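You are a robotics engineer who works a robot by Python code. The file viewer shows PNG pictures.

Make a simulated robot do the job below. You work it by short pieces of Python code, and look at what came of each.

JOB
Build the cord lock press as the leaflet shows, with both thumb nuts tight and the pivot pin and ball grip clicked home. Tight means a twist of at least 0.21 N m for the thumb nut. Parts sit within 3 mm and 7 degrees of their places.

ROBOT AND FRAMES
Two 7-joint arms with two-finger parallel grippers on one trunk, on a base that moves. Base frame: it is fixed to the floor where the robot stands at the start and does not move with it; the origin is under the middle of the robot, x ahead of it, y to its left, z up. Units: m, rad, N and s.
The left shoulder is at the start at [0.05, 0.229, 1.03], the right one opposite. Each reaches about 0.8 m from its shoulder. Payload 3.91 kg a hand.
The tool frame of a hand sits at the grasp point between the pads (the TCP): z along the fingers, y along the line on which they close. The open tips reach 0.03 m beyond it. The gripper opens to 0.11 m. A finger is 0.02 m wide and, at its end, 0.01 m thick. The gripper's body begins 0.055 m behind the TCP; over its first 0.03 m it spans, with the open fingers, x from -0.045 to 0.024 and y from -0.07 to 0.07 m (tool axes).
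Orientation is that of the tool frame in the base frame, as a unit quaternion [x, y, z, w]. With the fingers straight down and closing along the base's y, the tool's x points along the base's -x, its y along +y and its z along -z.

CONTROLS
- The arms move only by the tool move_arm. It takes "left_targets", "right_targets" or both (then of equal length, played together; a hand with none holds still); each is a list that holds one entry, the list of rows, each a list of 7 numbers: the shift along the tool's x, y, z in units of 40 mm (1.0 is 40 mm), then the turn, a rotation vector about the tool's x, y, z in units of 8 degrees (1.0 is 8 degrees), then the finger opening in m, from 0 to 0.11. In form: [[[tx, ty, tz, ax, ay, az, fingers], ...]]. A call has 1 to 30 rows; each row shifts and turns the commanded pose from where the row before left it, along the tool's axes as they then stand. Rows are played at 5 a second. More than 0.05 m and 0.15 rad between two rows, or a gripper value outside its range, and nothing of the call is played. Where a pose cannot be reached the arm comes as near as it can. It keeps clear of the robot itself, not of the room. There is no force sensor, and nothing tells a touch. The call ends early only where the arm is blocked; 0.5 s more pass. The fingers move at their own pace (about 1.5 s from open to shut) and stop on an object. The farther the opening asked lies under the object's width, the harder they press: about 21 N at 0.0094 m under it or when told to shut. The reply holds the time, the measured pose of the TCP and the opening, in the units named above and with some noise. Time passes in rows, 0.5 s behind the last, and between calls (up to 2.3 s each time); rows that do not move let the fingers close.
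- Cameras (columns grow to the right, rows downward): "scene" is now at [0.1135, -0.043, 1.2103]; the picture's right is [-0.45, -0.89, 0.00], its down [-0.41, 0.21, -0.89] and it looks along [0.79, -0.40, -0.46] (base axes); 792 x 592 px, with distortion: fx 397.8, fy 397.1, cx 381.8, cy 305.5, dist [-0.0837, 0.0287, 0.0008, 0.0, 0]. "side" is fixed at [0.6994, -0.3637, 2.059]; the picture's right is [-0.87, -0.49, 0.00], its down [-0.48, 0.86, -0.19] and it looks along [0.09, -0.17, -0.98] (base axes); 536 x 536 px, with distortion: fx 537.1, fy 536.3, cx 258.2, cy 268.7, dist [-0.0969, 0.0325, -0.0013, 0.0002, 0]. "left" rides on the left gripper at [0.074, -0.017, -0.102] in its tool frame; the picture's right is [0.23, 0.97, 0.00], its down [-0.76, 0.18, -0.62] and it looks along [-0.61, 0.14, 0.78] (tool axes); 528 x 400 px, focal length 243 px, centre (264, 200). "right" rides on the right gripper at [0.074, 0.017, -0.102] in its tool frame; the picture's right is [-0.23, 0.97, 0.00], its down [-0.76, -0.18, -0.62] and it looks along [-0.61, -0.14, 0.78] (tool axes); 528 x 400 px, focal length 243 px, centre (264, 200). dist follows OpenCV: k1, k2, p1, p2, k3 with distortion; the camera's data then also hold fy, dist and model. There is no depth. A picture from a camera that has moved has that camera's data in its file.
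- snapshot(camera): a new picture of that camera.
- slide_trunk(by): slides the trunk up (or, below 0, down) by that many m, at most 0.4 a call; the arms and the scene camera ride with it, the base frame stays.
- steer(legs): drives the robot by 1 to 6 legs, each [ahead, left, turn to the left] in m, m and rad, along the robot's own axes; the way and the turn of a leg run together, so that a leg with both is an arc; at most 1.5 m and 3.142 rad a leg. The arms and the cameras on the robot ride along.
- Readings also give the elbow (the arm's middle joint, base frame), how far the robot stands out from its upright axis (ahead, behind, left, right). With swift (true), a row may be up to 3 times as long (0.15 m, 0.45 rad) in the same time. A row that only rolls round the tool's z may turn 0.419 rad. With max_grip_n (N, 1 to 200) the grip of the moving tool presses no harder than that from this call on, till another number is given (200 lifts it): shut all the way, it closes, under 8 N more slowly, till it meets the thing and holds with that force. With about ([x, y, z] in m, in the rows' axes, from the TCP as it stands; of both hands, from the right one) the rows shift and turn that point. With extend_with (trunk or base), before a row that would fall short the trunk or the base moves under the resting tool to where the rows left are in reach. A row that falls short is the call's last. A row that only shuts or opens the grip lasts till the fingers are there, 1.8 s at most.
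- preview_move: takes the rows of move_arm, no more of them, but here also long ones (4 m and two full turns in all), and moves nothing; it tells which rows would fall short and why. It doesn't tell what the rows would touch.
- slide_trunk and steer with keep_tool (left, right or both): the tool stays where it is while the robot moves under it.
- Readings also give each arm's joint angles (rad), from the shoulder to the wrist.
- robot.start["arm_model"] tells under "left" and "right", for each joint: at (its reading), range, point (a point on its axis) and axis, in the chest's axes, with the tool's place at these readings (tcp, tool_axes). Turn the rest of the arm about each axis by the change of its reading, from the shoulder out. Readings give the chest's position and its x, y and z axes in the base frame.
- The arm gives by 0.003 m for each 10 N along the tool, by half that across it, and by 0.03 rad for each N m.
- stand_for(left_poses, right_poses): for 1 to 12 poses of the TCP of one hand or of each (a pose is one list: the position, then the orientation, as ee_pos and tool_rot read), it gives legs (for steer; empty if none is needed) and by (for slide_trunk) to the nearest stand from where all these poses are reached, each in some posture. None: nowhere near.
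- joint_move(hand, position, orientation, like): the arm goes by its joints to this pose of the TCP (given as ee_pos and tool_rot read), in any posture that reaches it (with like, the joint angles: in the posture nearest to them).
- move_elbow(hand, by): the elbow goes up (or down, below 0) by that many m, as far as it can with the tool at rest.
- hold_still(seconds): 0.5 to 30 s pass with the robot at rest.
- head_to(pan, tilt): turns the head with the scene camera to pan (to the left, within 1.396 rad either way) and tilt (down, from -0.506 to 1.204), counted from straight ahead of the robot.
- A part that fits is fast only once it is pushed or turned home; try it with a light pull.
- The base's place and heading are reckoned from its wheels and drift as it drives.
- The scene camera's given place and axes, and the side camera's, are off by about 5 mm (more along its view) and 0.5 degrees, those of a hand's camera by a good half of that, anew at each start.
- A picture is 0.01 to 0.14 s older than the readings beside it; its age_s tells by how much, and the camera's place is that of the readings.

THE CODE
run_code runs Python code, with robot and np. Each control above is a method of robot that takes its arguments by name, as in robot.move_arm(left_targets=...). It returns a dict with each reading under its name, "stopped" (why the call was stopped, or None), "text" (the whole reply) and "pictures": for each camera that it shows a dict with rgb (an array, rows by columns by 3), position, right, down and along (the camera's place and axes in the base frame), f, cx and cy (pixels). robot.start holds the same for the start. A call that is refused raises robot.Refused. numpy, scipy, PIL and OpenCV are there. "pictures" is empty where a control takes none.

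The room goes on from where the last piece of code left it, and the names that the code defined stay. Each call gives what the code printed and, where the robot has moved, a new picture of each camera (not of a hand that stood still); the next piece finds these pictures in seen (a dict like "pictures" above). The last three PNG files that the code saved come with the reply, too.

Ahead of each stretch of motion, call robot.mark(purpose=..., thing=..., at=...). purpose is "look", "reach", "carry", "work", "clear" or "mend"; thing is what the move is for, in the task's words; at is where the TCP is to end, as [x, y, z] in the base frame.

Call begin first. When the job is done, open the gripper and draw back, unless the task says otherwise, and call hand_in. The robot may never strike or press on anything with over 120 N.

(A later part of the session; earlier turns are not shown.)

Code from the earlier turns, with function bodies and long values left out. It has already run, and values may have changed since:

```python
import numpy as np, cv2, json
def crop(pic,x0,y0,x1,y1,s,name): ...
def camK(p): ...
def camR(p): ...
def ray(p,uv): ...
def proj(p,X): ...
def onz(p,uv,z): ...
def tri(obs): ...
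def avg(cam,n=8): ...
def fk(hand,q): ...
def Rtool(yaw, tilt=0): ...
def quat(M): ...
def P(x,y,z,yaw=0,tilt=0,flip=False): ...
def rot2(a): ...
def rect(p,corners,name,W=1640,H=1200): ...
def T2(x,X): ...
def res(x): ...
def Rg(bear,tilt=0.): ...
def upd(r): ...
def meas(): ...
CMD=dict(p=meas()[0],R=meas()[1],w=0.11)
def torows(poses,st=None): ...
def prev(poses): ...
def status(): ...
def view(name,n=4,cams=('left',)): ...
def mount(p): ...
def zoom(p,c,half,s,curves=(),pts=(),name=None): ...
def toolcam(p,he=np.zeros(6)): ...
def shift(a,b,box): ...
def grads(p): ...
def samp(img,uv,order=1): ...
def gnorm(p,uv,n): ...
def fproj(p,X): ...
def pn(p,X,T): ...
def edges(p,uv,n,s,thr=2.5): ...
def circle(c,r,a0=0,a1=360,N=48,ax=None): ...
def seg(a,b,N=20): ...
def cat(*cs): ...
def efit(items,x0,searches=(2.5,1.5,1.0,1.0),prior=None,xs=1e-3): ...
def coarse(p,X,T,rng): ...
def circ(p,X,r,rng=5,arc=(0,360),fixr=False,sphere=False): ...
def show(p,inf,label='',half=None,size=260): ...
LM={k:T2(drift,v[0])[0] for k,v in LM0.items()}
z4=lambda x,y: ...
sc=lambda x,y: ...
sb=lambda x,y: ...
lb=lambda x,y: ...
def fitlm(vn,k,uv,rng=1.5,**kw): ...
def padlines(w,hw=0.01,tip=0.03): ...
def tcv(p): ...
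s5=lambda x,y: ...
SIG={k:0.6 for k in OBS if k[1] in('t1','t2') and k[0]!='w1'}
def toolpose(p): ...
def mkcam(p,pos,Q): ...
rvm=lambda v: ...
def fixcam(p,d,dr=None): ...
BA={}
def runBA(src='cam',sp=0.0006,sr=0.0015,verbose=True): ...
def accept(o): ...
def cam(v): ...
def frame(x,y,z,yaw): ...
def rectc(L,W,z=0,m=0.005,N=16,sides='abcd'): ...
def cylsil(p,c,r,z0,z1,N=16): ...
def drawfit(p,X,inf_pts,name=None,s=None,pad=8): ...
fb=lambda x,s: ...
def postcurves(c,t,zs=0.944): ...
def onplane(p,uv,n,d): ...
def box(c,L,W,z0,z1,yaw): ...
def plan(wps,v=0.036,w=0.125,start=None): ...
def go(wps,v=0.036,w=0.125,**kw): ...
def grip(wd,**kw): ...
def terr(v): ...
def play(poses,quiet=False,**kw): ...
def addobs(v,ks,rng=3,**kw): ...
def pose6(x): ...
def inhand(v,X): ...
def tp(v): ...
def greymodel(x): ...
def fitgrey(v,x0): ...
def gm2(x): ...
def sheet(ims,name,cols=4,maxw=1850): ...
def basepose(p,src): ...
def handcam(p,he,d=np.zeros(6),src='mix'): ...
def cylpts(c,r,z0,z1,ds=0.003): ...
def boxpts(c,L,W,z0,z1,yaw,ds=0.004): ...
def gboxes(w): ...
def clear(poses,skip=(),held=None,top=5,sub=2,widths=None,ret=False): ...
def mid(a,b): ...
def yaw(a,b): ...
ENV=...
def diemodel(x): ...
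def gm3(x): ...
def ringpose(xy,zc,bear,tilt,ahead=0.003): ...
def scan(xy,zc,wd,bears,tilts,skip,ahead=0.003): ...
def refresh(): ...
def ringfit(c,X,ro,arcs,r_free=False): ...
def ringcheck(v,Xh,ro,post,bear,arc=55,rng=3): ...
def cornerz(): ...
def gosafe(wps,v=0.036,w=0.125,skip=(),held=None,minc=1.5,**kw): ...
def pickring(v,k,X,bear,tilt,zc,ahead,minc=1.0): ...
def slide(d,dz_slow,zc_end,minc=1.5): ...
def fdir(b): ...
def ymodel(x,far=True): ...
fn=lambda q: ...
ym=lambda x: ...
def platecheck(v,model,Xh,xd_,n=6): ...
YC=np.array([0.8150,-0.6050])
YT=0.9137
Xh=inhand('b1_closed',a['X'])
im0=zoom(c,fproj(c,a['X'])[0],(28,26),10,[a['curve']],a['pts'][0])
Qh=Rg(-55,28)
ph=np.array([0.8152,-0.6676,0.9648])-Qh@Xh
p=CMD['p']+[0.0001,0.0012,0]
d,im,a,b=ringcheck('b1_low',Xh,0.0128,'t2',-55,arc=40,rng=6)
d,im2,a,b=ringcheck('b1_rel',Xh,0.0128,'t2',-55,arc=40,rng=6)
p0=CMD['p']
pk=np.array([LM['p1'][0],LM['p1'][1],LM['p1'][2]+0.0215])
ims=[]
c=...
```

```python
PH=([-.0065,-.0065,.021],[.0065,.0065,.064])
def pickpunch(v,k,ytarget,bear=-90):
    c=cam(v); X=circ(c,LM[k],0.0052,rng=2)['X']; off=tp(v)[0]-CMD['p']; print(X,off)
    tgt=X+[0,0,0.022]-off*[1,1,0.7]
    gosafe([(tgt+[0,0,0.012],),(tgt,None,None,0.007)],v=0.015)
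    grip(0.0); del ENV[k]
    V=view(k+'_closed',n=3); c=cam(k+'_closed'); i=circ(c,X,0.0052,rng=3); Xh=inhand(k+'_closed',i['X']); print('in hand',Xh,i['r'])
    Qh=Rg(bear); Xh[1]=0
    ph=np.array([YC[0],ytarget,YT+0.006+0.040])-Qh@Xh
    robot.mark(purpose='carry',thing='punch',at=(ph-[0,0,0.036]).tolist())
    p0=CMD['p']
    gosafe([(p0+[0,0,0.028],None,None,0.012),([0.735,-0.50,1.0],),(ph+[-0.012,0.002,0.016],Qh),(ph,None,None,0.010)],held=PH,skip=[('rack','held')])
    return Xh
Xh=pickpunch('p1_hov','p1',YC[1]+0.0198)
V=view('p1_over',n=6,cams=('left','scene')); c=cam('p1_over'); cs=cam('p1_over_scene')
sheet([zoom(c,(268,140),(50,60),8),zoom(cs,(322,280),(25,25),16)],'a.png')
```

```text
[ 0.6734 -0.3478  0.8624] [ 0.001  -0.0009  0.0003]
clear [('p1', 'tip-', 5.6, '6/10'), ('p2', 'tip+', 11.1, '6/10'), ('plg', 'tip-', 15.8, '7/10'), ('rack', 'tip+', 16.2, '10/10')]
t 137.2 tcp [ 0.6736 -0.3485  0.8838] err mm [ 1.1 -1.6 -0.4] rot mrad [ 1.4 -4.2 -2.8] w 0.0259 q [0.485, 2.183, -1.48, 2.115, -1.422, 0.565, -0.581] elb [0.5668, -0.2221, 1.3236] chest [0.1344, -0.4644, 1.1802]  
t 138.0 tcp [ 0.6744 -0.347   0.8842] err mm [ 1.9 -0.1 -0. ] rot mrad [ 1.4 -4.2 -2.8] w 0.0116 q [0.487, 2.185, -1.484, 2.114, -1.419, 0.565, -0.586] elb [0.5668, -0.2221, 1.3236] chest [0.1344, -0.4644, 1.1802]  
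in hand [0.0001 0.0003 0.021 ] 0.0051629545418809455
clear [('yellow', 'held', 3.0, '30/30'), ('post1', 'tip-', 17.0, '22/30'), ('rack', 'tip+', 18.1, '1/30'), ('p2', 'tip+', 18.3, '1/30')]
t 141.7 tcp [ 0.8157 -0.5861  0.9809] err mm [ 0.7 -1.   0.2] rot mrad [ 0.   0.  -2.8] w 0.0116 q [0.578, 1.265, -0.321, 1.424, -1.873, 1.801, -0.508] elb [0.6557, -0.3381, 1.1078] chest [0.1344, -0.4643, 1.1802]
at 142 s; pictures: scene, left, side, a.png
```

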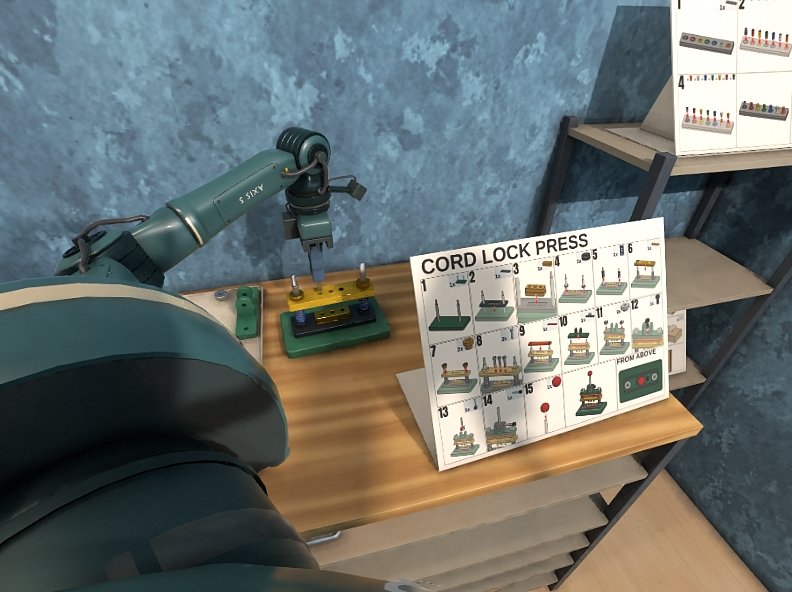

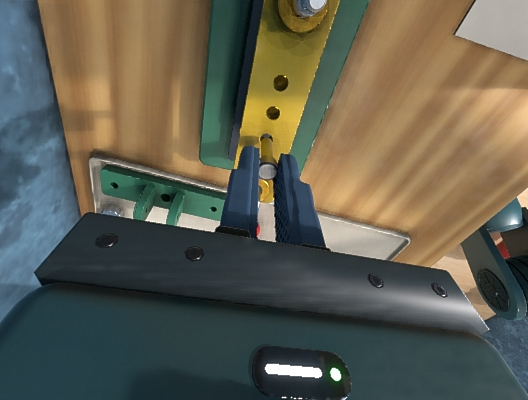

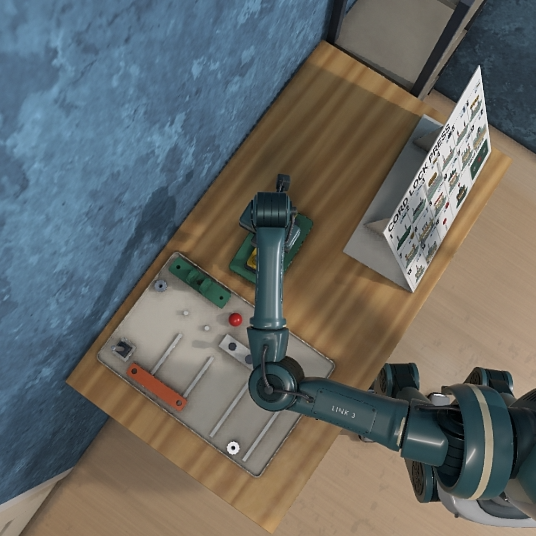

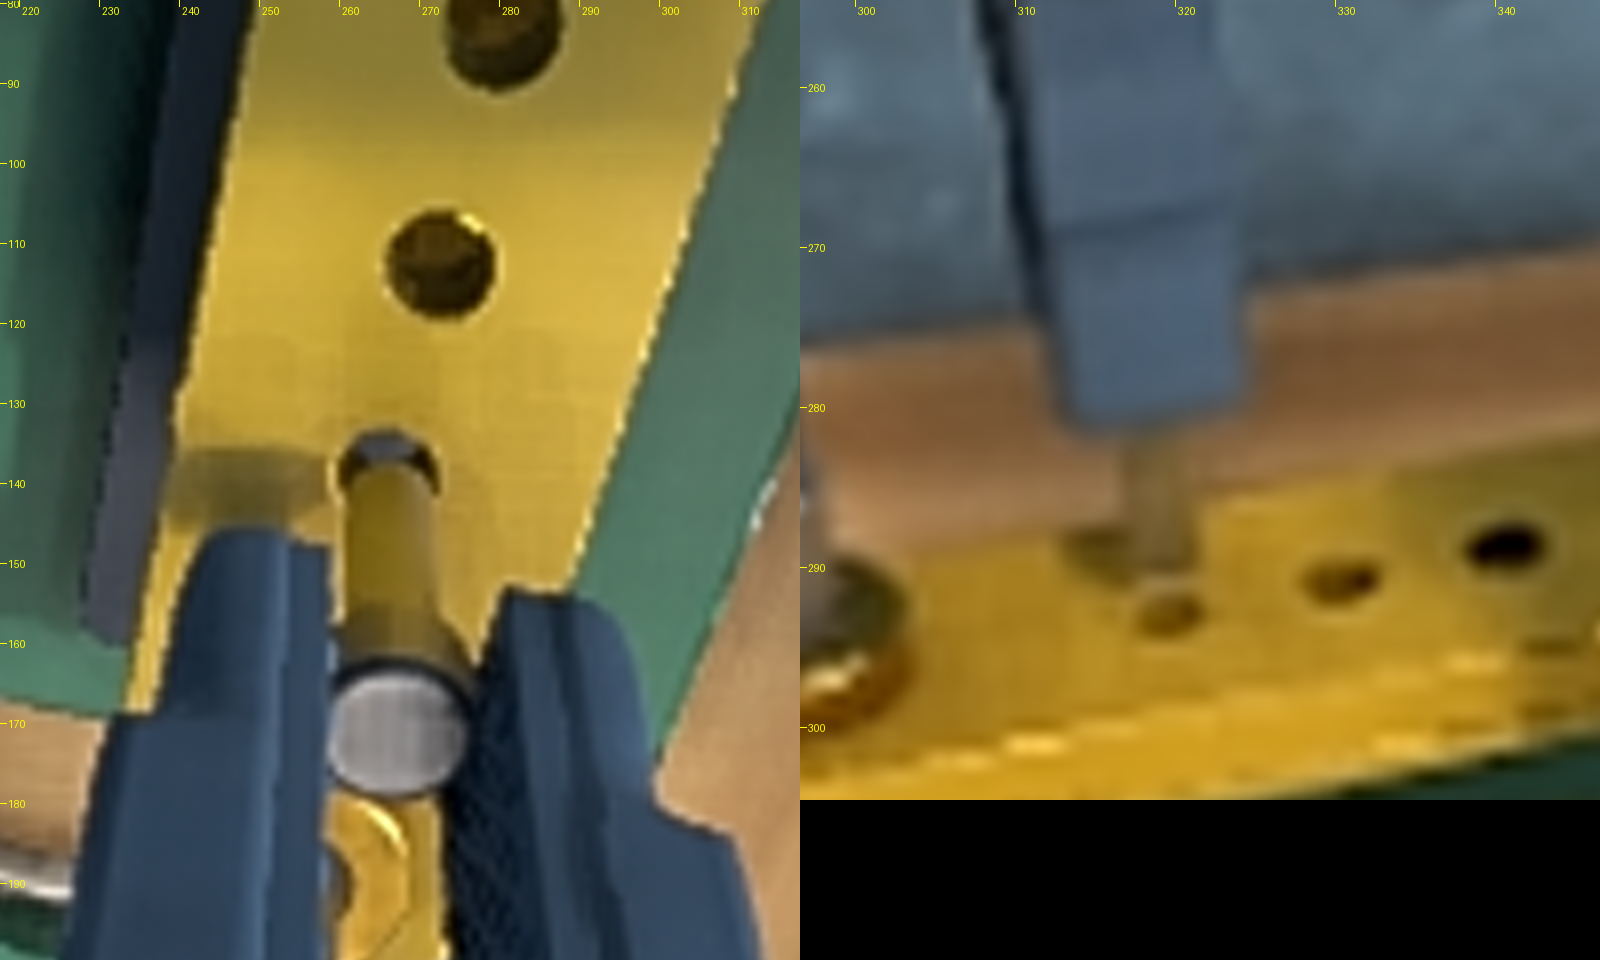

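```python
def yholes(c,ss,edges_=True):
    def fn(x):
        cs_=[circle([s*0.0198,0,0],x[4],*arc,N=24) for s,arc in ss]
        if edges_: cs_+=[seg([0.0,sg*0.01985,0],[0.045,sg*0.01985,0],16) for sg in(1,-1)]
        return pose6(np.r_[x[:4],0,0])(cat(*cs_))
    x0=np.r_[YC,YT,-np.pi/2,0.0046]; d,_=coarse(c,*fn(x0),4); x0[:3]=onz(c,fproj(c,x0[:3])[0]+d,YT)
    x,inf=efit([(c,fn)],x0,(1.5,1,1),prior=lambda x:(x[2]-YT)*5e2)
    return x,inf,[pose6(np.r_[x[:4],0,0])((np.array([[s*0.0198,0,0.]]),np.zeros((1,3))))[0][0] for s in(-1,0,1)]
def punchfit(v,Xh,L=None):
    c=cam(v); t,Q=tp(v); top=circ(c,t+Q@Xh,0.0052,rng=2)['X']
    def fn(x):
        tip=np.array([x[0],x[1],top[2]-x[3]]); ax=top-tip
        d=tip[:2]-c['position'][:2]; d/=np.linalg.norm(d); n=np.array([-d[1],d[0],0]); a0=np.degrees(np.arctan2(-d[1],-d[0]))
        return cat(circle(tip,x[2],a0-60,a0+60,20),*[seg(tip+sg*n*x[2]+ax*0.1,tip+sg*n*x[2]+ax*0.6,16) for sg in(1,-1)])
    pr=(lambda x:(x[1]-top[1])*1e4) if L is None else (lambda x:(x[3]-L)*1e4)
    x,inf=efit([(c,fn)],[top[0],top[1],0.0039,L or 0.040],(2.5,1.5,1,1),prior=pr)
    return top,x,inf
xp_,infp,Hs=yholes(c,[(-1,(-60,60)),(0,(0,360)),(1,(0,360))]); print(xp_,infp['med'],Hs)
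top,x,inf=punchfit('p1_over',Xh); print('top',top,'tip',x,inf['med'])
xs2,infs,Hs2=yholes(cs,[(-1,(0,360)),(0,(0,360)),(1,(0,360))],False); print('scene holes',Hs2)
q,i3=efit([(cs,lambda q:cylsil(cs,[Hs2[0][0]+(x[0]-Hs[0][0]),q[0]],q[1],0.923,0.934,12))],[Hs2[0][1],0.004],(1.5,1,1)); print('scene shaft',q,'dy',(Hs2[0][1]-q[0])*1e3)
print('hand corr',(Hs[0][:2]-x[:2])*1e3,'gap',(top[2]-x[3]-xp_[2])*1e3)
sheet([zoom(c,(268,130),(35,55),8,[],np.vstack([infp['pts'][0],inf['pts'][0]])),zoom(cs,(325,285),(22,15),20,[fproj(cs,circle([Hs2[0][0],q[0],xs2[2]+top[2]-x[3]-xp_[2]],0.004,0,367.5,49)[0])],np.vstack([infs['pts'][0],i3['pts'][0]]))],'a.png')
```

```text
[ 0.8151 -0.6049  0.9133 -1.5698  0.0047] 0.1474766456518037 [array([ 0.8151, -0.5851,  0.9133]), array([ 0.8151, -0.6049,  0.9133]), array([ 0.8151, -0.6247,  0.9133])]
top [ 0.8148 -0.5857  0.9595] tip [ 0.815  -0.5857  0.0037  0.0396] 0.12782652132050681
scene holes [array([ 0.8148, -0.5857,  0.9136]), array([ 0.8158, -0.6055,  0.9136]), array([ 0.8167, -0.6253,  0.9136])]
scene shaft [-0.5856  0.0043] dy -0.17037738934666535
hand corr [0.0567 0.531 ] gap 6.634563538089555
at 142 s; pictures: a.png
```

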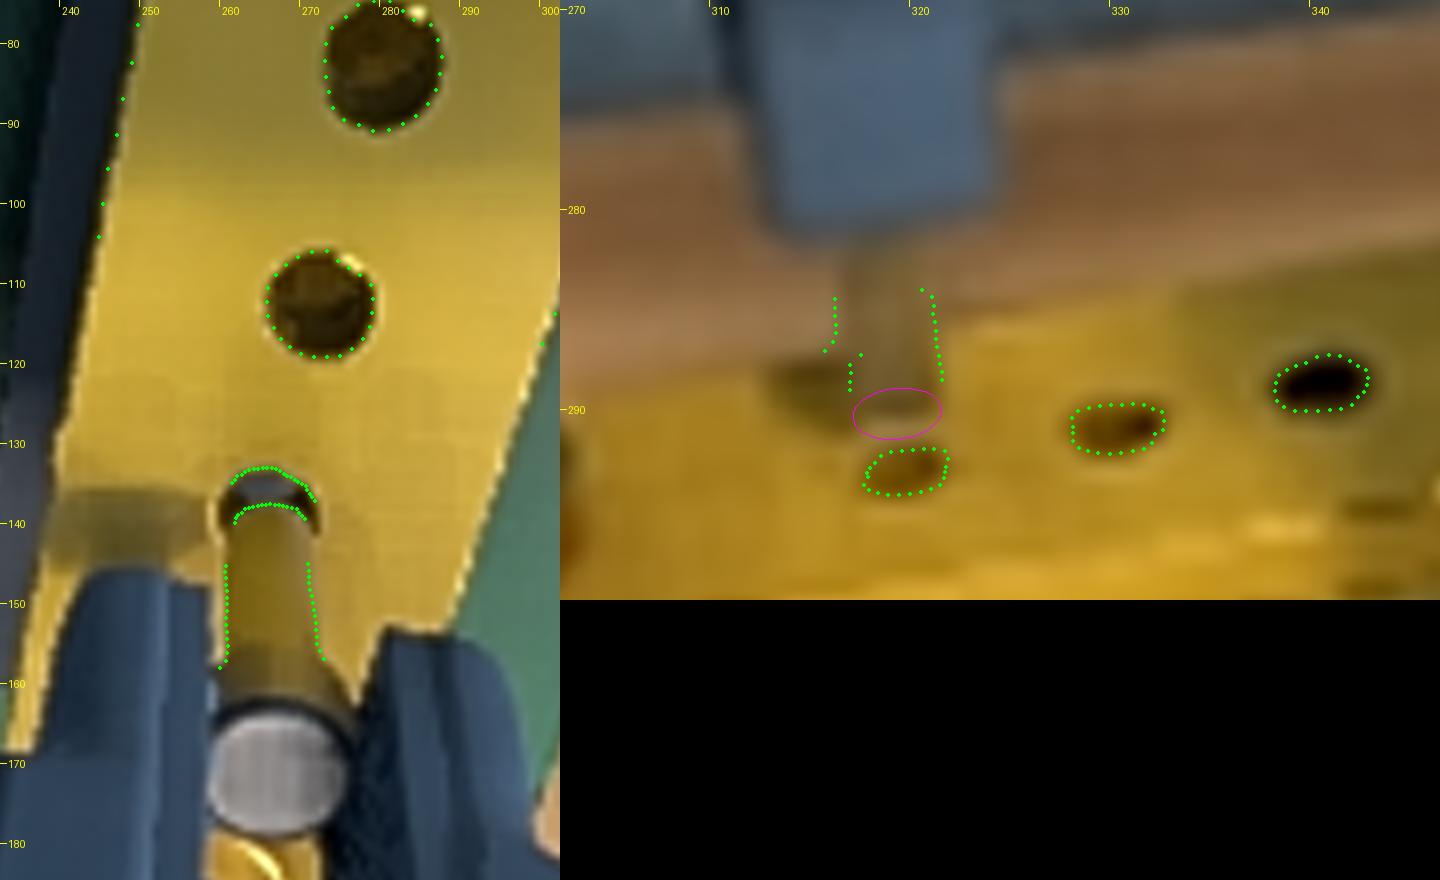

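```python
def putpunch(name,d,topz):
    p=CMD['p']+[d[0],d[1],0]; dz=topz-(YT+0.0108)
    go([(p-[0,0,0.003],None,None,0.003),(p-[0,0,0.012],None,None,0.005),(p-[0,0,dz-0.005],None,None,0.009),(p-[0,0,dz],None,None,0.004)])
    V=view(name+'_low',n=2); c=cam(name+'_low'); t,Q=tp(name+'_low'); i=circ(c,t+Q@Xh,0.0052,rng=3); print('in hand',inhand(name+'_low',i['X']),i['r'])
    grip(0.026)
    V=view(name+'_rel',n=2); return [zoom(cam(name+k),(268,160),(35,45),5) for k in('_low','_rel')]
def topunch(k):
    p0=CMD['p']; pk=LM[k]+[0,0,0.022]
    robot.mark(purpose='reach',thing='punch',at=pk.tolist())
    gosafe([(p0+[-0.004,0,0.022],None,None,0.016),([0.76,-0.565,0.985],),([pk[0]+0.025,-0.40,0.955],),(pk+[0,0,0.026],)])
    view(k+'_hov',cams=('left','scene'))
ims=putpunch('p1',[0,0.0003],top[2])
ENV['pu_a']=cylpts([YC[0],YC[1]+0.0198],.0065,YT,YT+.010)
topunch('p2')
sheet(ims+[zoom(cam('p2_hov'),(268,160),(60,45),5),zoom(cam('p2_hov_scene'),(328,295),(55,45),5.5)],'a.png')
```

```text
t 143.5 tcp [ 0.8133 -0.5861  0.945 ] err mm [-1.7 -1.3 -0.7] rot mrad [ 0.   0.  -2.8] w 0.0116 q [0.501, 1.257, -0.335, 1.414, -1.876, 1.709, -0.511] elb [0.6542, -0.3372, 1.1014] chest [0.1344, -0.4644, 1.1802]  
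in hand [0.0001 0.0004 0.021 ] 0.005170102098874206
t 144.1 tcp [ 0.8133 -0.586   0.945 ] err mm [-1.7 -1.2 -0.7] rot mrad [ 0.   0.  -2.8] w 0.0258 q [0.501, 1.257, -0.335, 1.414, -1.876, 1.707, -0.511] elb [0.6542, -0.3372, 1.1014] chest [0.1344, -0.4644, 1.1802]  
clear [('yellow', 'tip+', 5.1, '1/26'), ('pu_a', 'tip-', 6.2, '2/26'), ('p2', 'tip-', 19.1, '26/26'), ('post1', 'tip-', 20.6, '7/26')]
t 147.1 tcp [ 0.6331 -0.3444  0.9092] err mm [ 1.3 -0.2 -1.3] rot mrad [ 0.   0.  -2.8] w 0.0258 q [0.487, 2.32, -1.496, 2.285, -1.464, 0.546, -0.527] elb [0.5354, -0.2203, 1.3561] chest [0.1336, -0.4634, 1.1807]
at 147 s; pictures: scene, left, side, a.png
```

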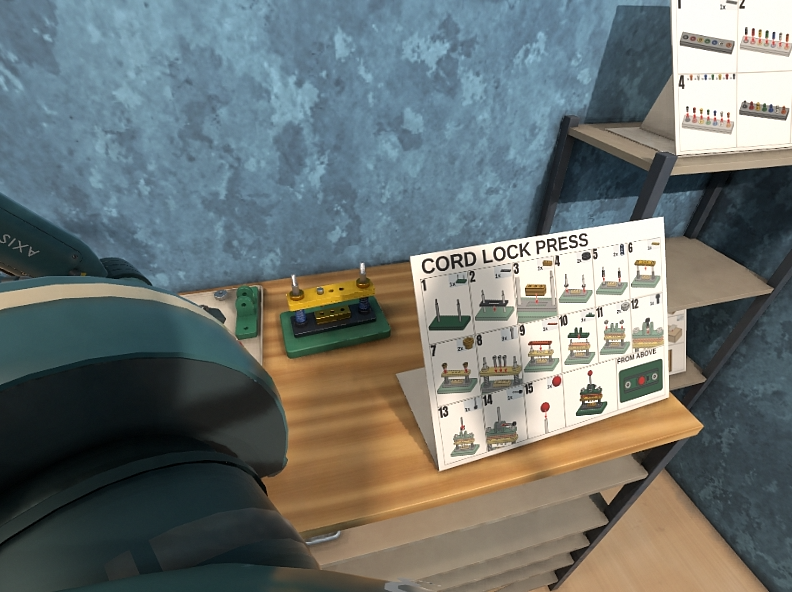

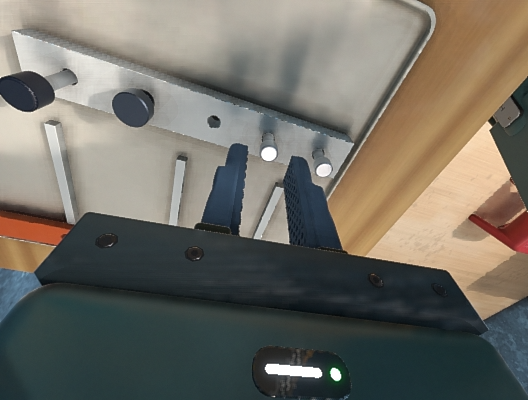

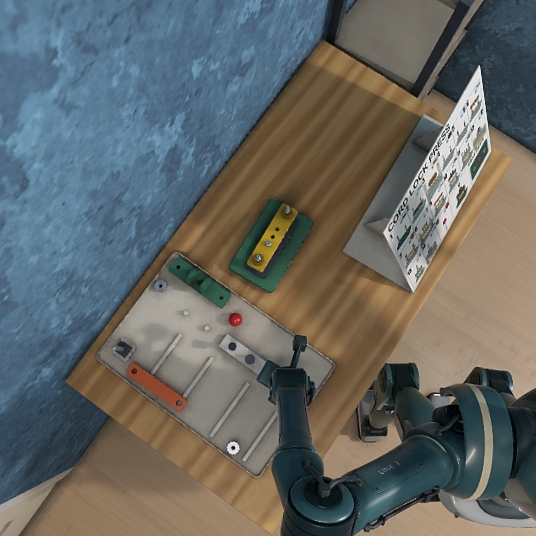

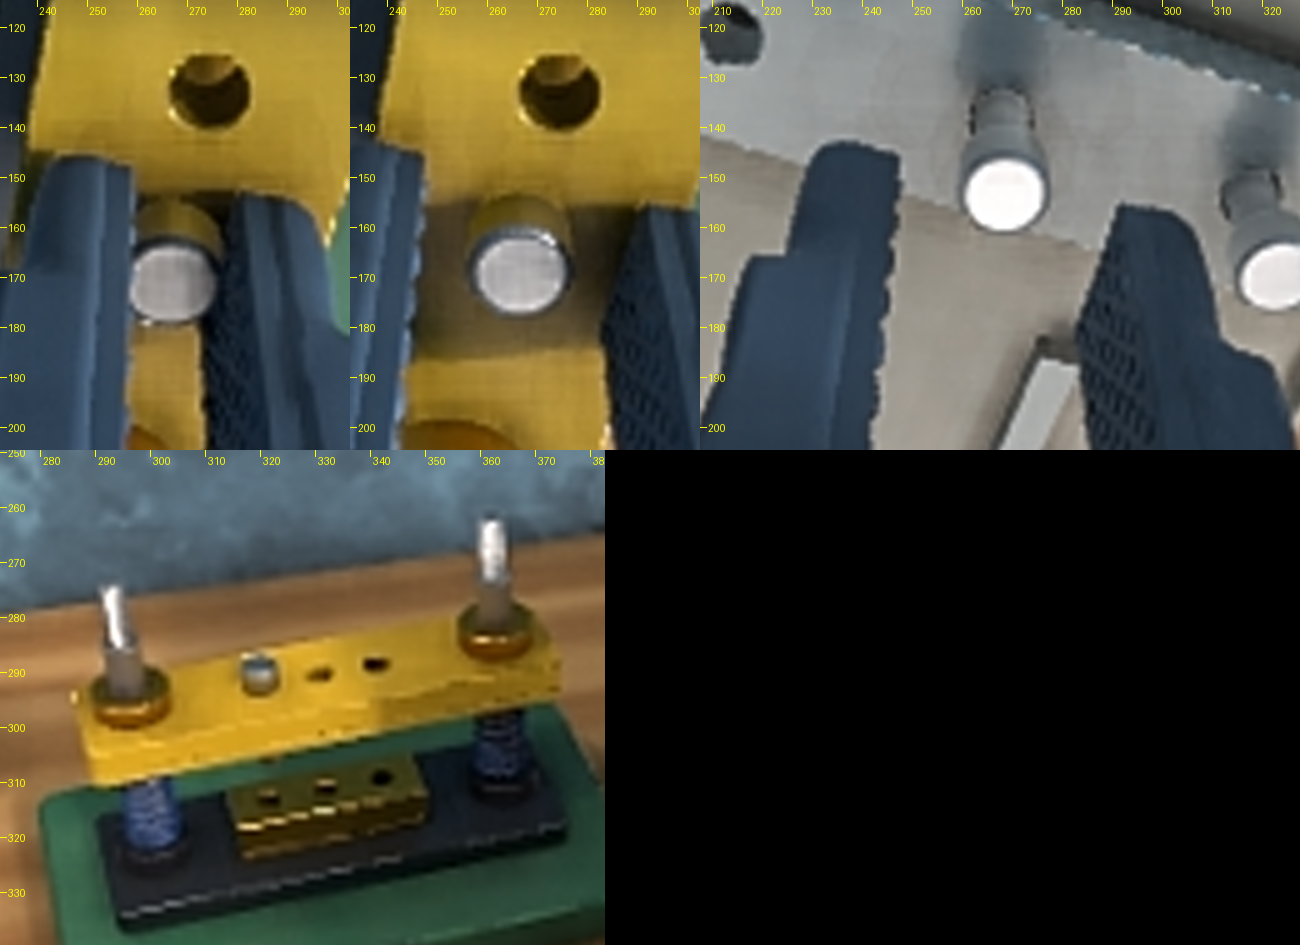

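```python
Xh=pickpunch('p2_hov','p2',YC[1]+0.0005)
def punchover(name,ss,idx):
    V=view(name+'_over',n=5,cams=('left','scene')); c=cam(name+'_over'); cs=cam(name+'_over_scene')
    xp_,infp,Hs=yholes(c,ss); print(xp_,infp['med'])
    top,x,inf=punchfit(name+'_over',Xh,L=0.0396); print('top',top,'tip',x,inf['med'])
    d=Hs[idx][:2]-(x[:2]+top[:2])/2; print('corr',d*1e3,'gap',(top[2]-x[3]-xp_[2])*1e3)
    sheet([zoom(c,(268,130),(35,55),7,[],np.vstack([infp['pts'][0],inf['pts'][0]])),zoom(cs,(330,285),(25,18),16)],'a.png')
    return d,top
d,top=punchover('p2',[(0,(-60,60)),(1,(0,360))],1)
```

```text
[ 0.6305 -0.3432  0.8625] [ 0.0008 -0.0003 -0.001 ]
clear [('p2', 'tip-', 4.3, '6/10'), ('p3', 'tip+', 9.8, '6/10'), ('rack', 'tip+', 17.1, '10/10'), ('floor', 'tip+', 33.1, '10/10')]
t 148.2 tcp [ 0.6305 -0.343   0.8849] err mm [ 0.8 -0.1 -0.2] rot mrad [ 0.  0. -0.] w 0.0258 q [0.456, 2.244, -1.531, 2.26, -1.58, 0.489, -0.424] elb [0.5547, -0.2239, 1.3409] chest [0.1337, -0.4635, 1.1807]  
t 148.9 tcp [ 0.6304 -0.343   0.8849] err mm [ 0.7 -0.1 -0.2] rot mrad [ 0.  0. -0.] w 0.0117 q [0.454, 2.244, -1.531, 2.26, -1.578, 0.489, -0.426] elb [0.5547, -0.2239, 1.3409] chest [0.1336, -0.4635, 1.1807]  
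in hand [0.0004 0.0004 0.0224] 0.005179315101751983
clear [('yellow', 'held', 4.4, '32/32'), ('pu_a', 'held', 5.9, '30/32'), ('p3', 'tip+', 17.0, '1/32'), ('rack', 'tip+', 19.1, '1/32')]
t 152.9 tcp [ 0.817  -0.6047  0.9818] err mm [ 2.  -0.6 -0.3] rot mrad [ 0.   0.  -2.8] w 0.0117 q [-0.696, 1.988, 0.281, 1.379, -1.147, 1.211, -0.531] elb [0.6565, -0.3713, 1.2683] chest [0.1341, -0.4656, 1.1825]  
[ 0.8152 -0.605   0.9137 -1.5721  0.0047] 0.15281109960642394
top [ 0.8158 -0.6048  0.9595] tip [ 0.8162 -0.6046  0.0038  0.0396] 0.2595364800986508
corr [-0.8157 -0.2801] gap 6.227596988772954
at 153 s; pictures: scene, left, side, a.png
```

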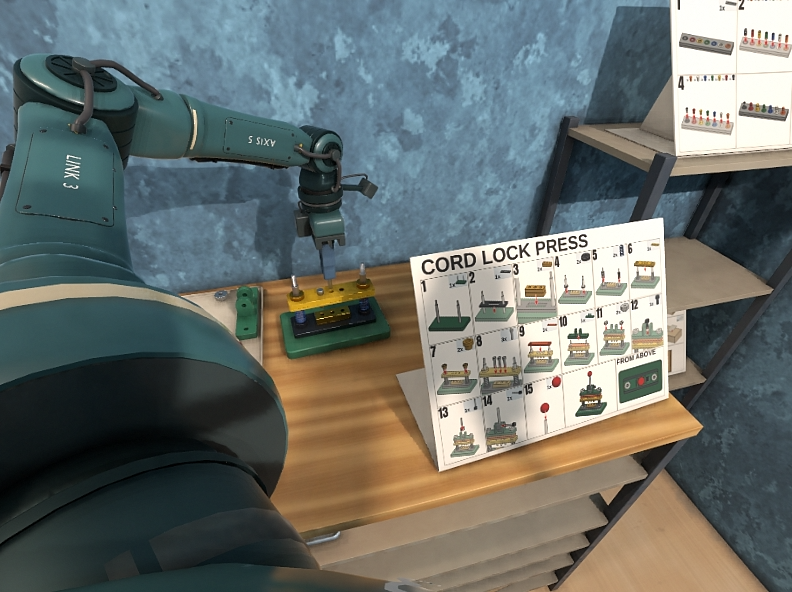

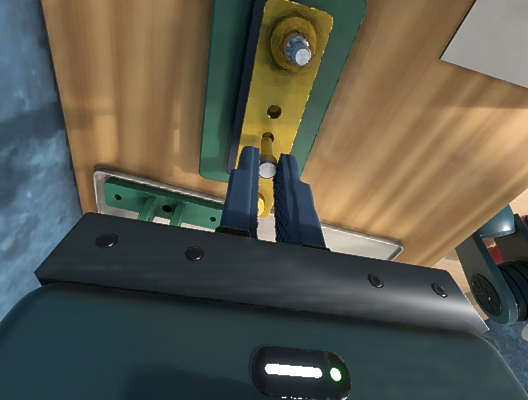

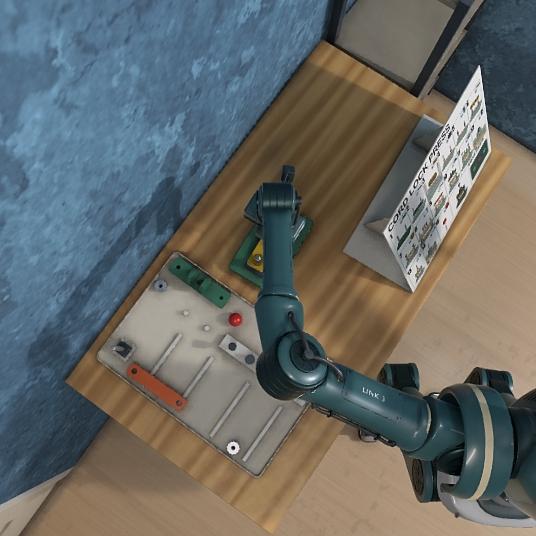

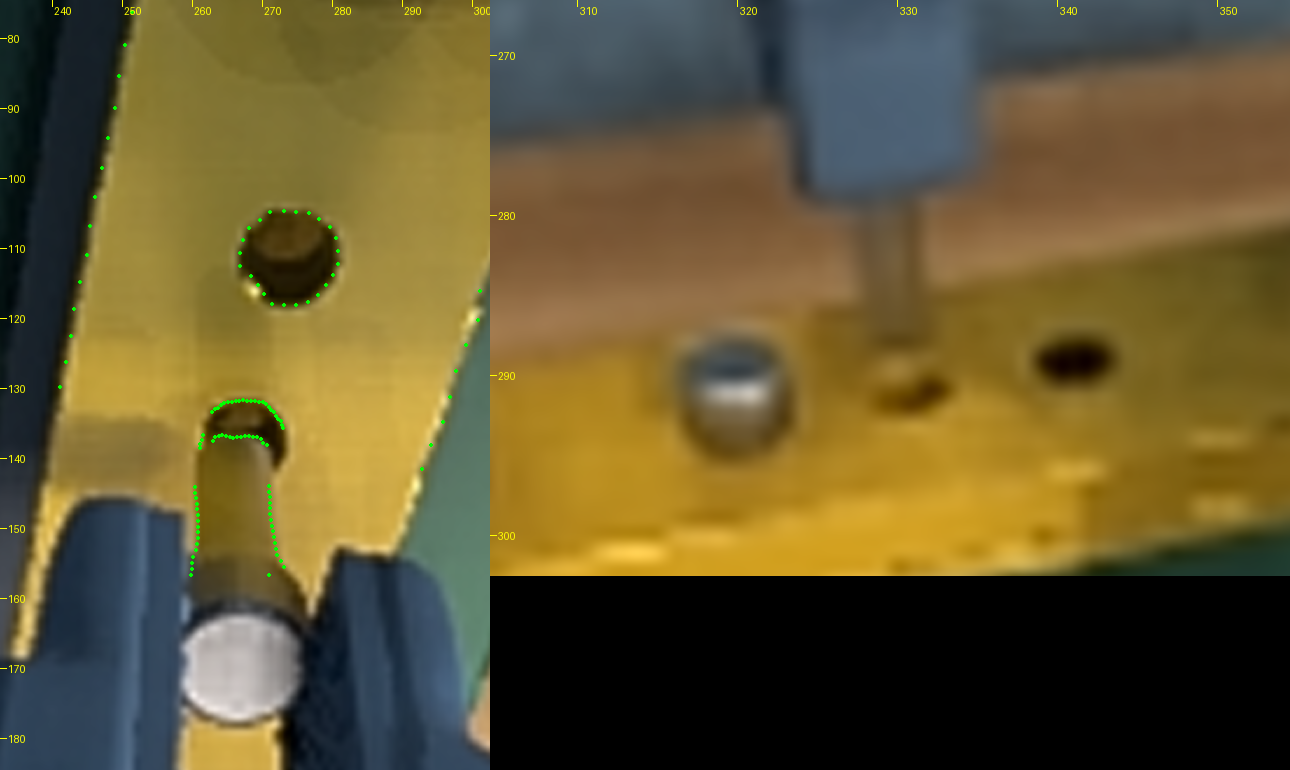

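```python
ims=putpunch('p2',[-0.0008,-0.0003],top[2]+0.0008)
ENV['pu_b']=cylpts([YC[0],YC[1]],.0065,YT,YT+.010)
topunch('p3')
sheet(ims+[zoom(cam('p3_hov'),(268,160),(60,45),5),zoom(cam('p3_hov_scene'),(328,295),(55,45),5.5)],'b.png')
```

```text
t 154.7 tcp [ 0.8151 -0.6052  0.9458] err mm [ 0.9 -0.8 -0.5] rot mrad [ 2.8  0.  -2.8] w 0.0117 q [-0.803, 1.995, 0.291, 1.372, -1.134, 1.117, -0.534] elb [0.6591, -0.3811, 1.2629] chest [0.1341, -0.4657, 1.1825]  
in hand [0.0002 0.0004 0.0224] 0.005283565581474299
t 155.5 tcp [ 0.8151 -0.6052  0.9459] err mm [ 0.9 -0.8 -0.4] rot mrad [ 0.   0.  -2.8] w 0.0258 q [-0.803, 1.995, 0.291, 1.372, -1.134, 1.117, -0.534] elb [0.6591, -0.3811, 1.2629] chest [0.1341, -0.4657, 1.1825]  
clear [('pu_b', 'tip-', 5.4, '2/28'), ('yellow', 'tip+', 5.8, '1/28'), ('pu_a', 'tip-', 8.7, '2/28'), ('p3', 'tip-', 19.1, '28/28')]
t 159.1 tcp [ 0.5917 -0.341   0.9093] err mm [ 1.4 -0.  -1.2] rot mrad [ 0.   0.  -2.8] w 0.0258 q [0.449, 2.367, -1.557, 2.417, -1.663, 0.463, -0.347] elb [0.5264, -0.2262, 1.3665] chest [0.1341, -0.4657, 1.1827]
at 159 s; pictures: scene, left, side, b.png
```

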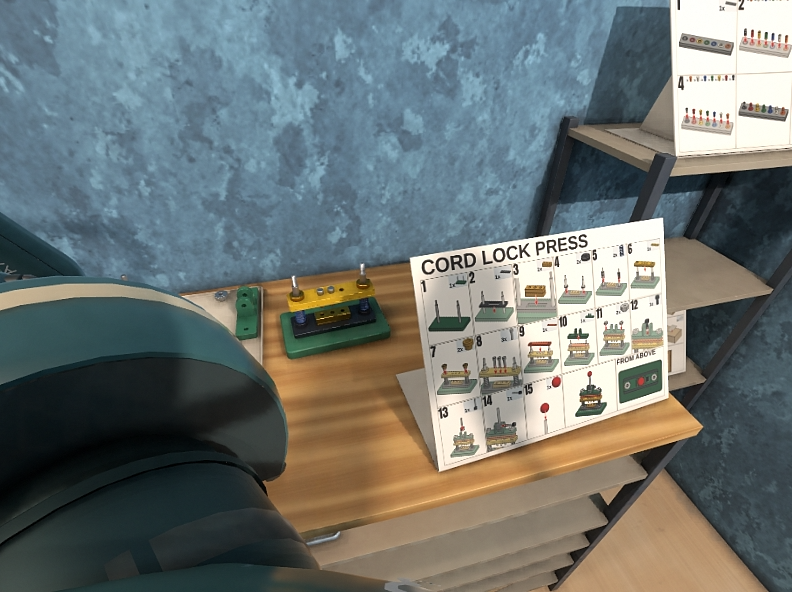

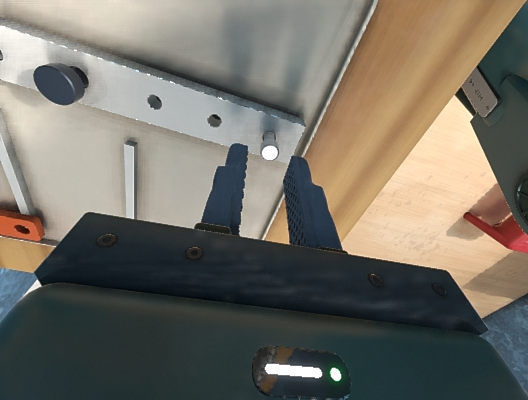

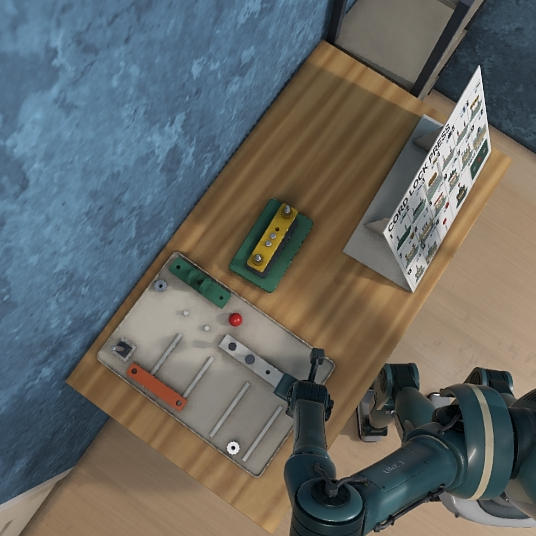

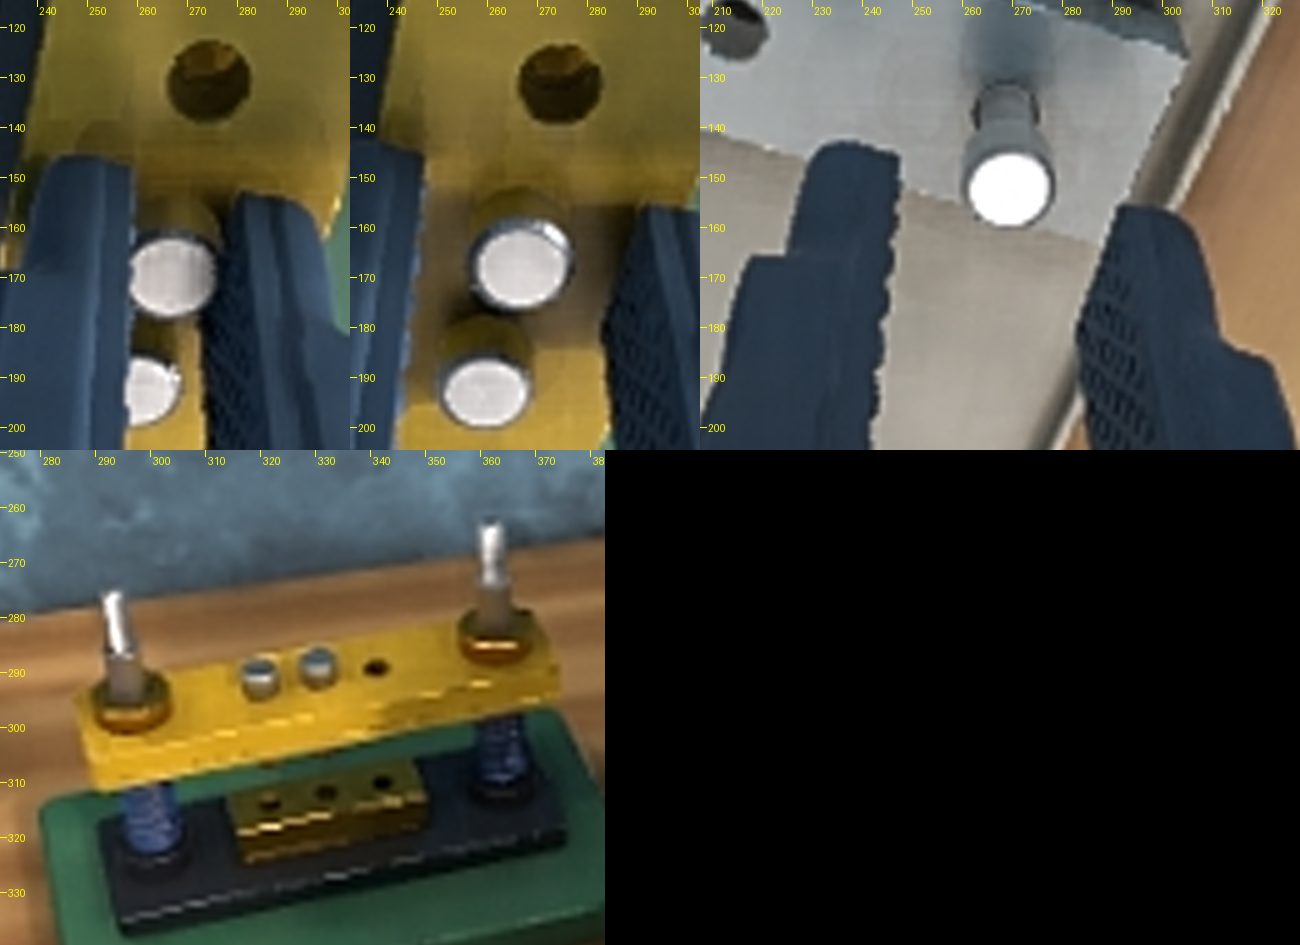

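```python
YC[0]=0.8146
Xh=pickpunch('p3_hov','p3',YC[1]-0.0196)
YC[0]=0.8150
d,top=punchover('p3',[(1,(-75,75))],2)
c=cam('p3_over'); b=circ(c,LM['t2'],0.003,rng=4,fixr=True); print(b['X'])
```

```text
[ 0.5887 -0.3406  0.8625] [ 0.001  -0.     -0.0009]
clear [('p3', 'tip-', 3.9, '6/10'), ('rack', 'tip+', 17.2, '10/10'), ('rim', 'tip+', 25.5, '10/10'), ('floor', 'tip+', 33.2, '10/10')]
t 160.3 tcp [ 0.5869 -0.3402  0.8856] err mm [-0.8  0.3  0.4] rot mrad [ 2.8  0.  -0. ] w 0.0258 q [0.469, 2.274, -1.616, 2.395, -1.85, 0.456, -0.185] elb [0.546, -0.2209, 1.3476] chest [0.1342, -0.4656, 1.1827]  
t 161.0 tcp [ 0.5881 -0.3413  0.8861] err mm [ 0.4 -0.8  0.9] rot mrad [ 2.8  0.  -0. ] w 0.0118 q [0.471, 2.272, -1.614, 2.395, -1.854, 0.459, -0.18] elb [0.546, -0.2209, 1.3476] chest [0.1341, -0.4657, 1.1827]  
in hand [-0.0013  0.0005  0.0226] 0.005160098802248498
clear [('yellow', 'held', 4.6, '34/34'), ('pu_b', 'held', 7.9, '32/34'), ('rack', 'tip+', 19.3, '1/34'), ('pu_a', 'held', 20.7, '26/34')]
t 165.0 tcp [ 0.8157 -0.6277  0.981 ] err mm [ 1.1 -1.8 -1.3] rot mrad [ 0.  0. -0.] w 0.0118 q [-0.773, 2.08, 0.286, 1.325, -1.049, 1.168, -0.546] elb [0.6563, -0.3975, 1.2808] chest [0.1341, -0.4657, 1.1828]  
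[ 0.8148 -0.6071  0.9126 -1.5704  0.0041] 0.1883733428028396
top [ 0.8151 -0.6256  0.9589] tip [ 0.8158 -0.6257  0.0038  0.0396] 0.12526974451355544
corr [-0.6546 -1.3164] gap 6.722068024624606
[ 0.8147 -0.6671  0.9627]
at 165 s; pictures: scene, left, side, a.png
```

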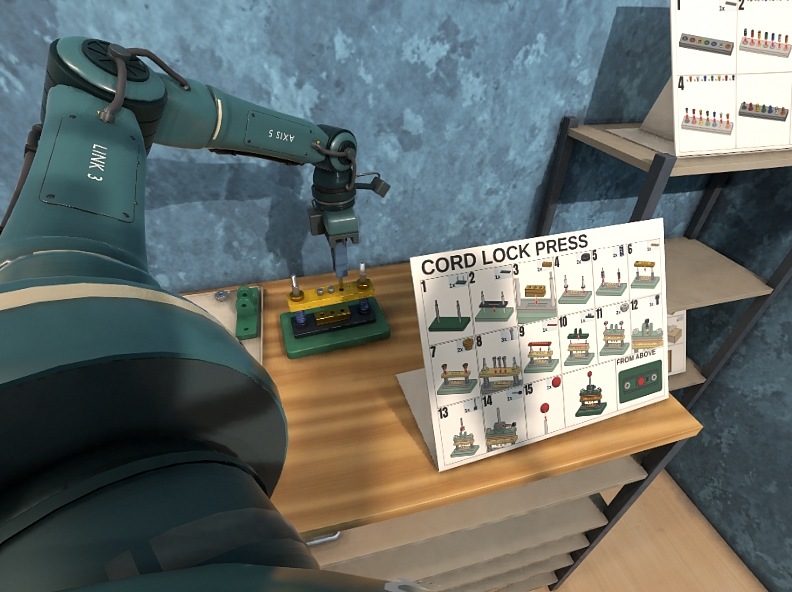

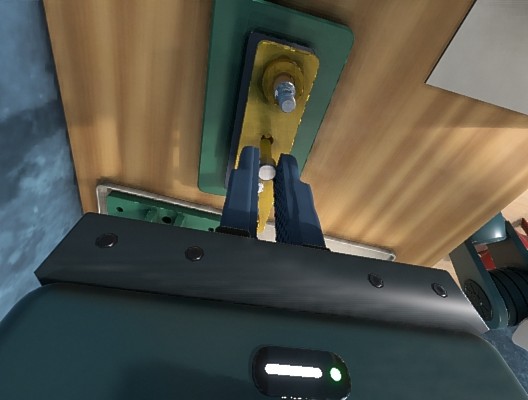

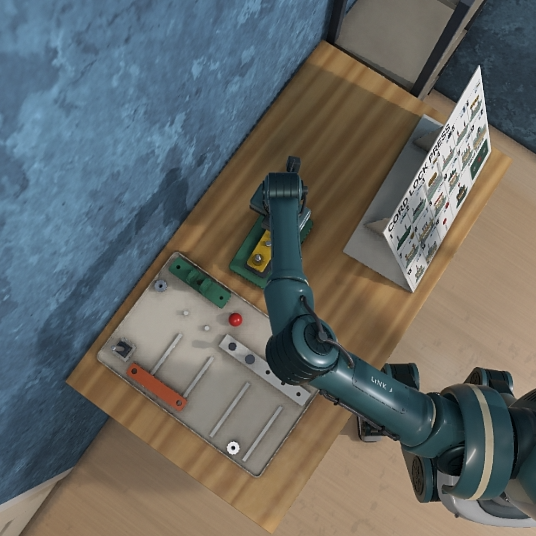

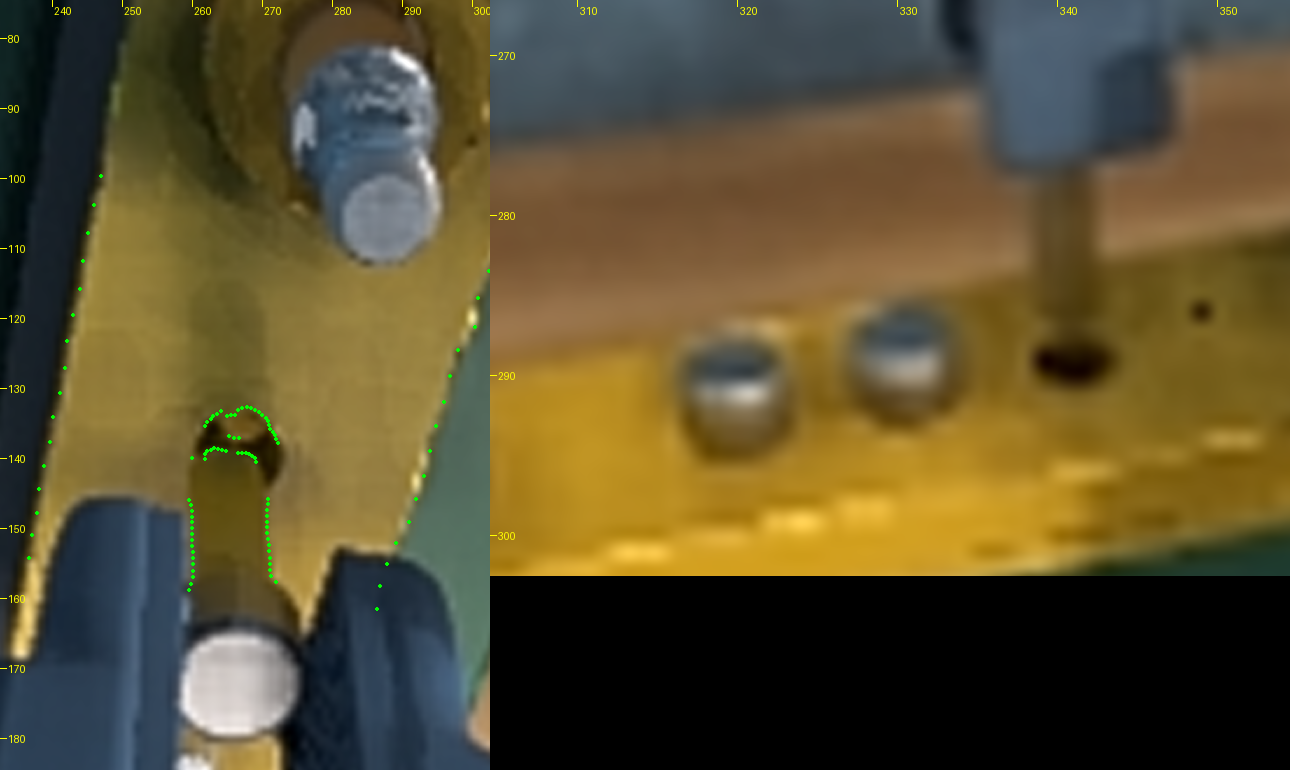

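```python
ims=putpunch('p3',[-0.0008,-0.0001],top[2]+0.0008)
ENV['pu_c']=cylpts([YC[0],YC[1]-0.0198],.0065,YT,YT+.010)
oc=mid('o1','o2'); ob=np.degrees(yaw('o1','o2')); print(oc,ob)
p0=CMD['p']
robot.mark(purpose='reach',thing='orange plate',at=[oc[0],oc[1],0.862])
gosafe([(p0+[0,0,0.03],None,None,0.018),([0.805,-0.585,1.015],None,0.046),([0.84,-0.36,1.0],Rg(-35)),([oc[0],oc[1],0.93],Rg(ob))])
V=view('o_hov',cams=('left','scene')); c=cam('o_hov')
ims2=addobs('o_hov',['o1','o2'],rng=4)
sheet([zoom(c,(264,135),(220,135),2.5),zoom(cam('o_hov_scene'),(328,295),(55,45),6)]+ims+ims2,'a.png')
```

```text
t 166.9 tcp [ 0.8142 -0.627   0.9468] err mm [ 0.4 -1.  -0.3] rot mrad [ 2.8  0.  -2.8] w 0.0118 q [-0.871, 2.084, 0.297, 1.321, -1.042, 1.082, -0.546] elb [0.6584, -0.4058, 1.27] chest [0.1342, -0.4656, 1.1828]  
in hand [-0.0016  0.0006  0.0226] 0.005242776275703442
t 167.5 tcp [ 0.8142 -0.6271  0.9468] err mm [ 0.4 -1.1 -0.3] rot mrad [ 2.8  0.  -2.8] w 0.0257 q [-0.871, 2.084, 0.297, 1.321, -1.042, 1.082, -0.548] elb [0.6584, -0.4058, 1.27] chest [0.1341, -0.4657, 1.1828]  
[ 0.8705 -0.1918  0.838 ] -3.601084074039175
clear [('pu_c', 'tip-', 5.3, '1/36'), ('yellow', 'tip+', 6.3, '1/36'), ('pu_b', 'tip-', 9.9, '1/36'), ('bu_b', 'tip-', 19.9, '1/36')]
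t 171.7 tcp [ 0.8721 -0.1923  0.9295] err mm [ 1.6 -0.5 -0.5] rot mrad [-1.9  2.1 -5.2] w 0.0457 q [0.55, 1.92, -1.581, 0.972, -0.635, 1.047, -0.176] elb [0.6092, -0.2315, 1.2573] chest [0.134, -0.4657, 1.1824]  
o_hov o1 r 6.92 d mm [-1.51  0.42] med 0.15
o_hov o2 r 6.65 d mm [-1.08  0.63] med 0.1
at 172 s; pictures: scene, left, side, a.png
```

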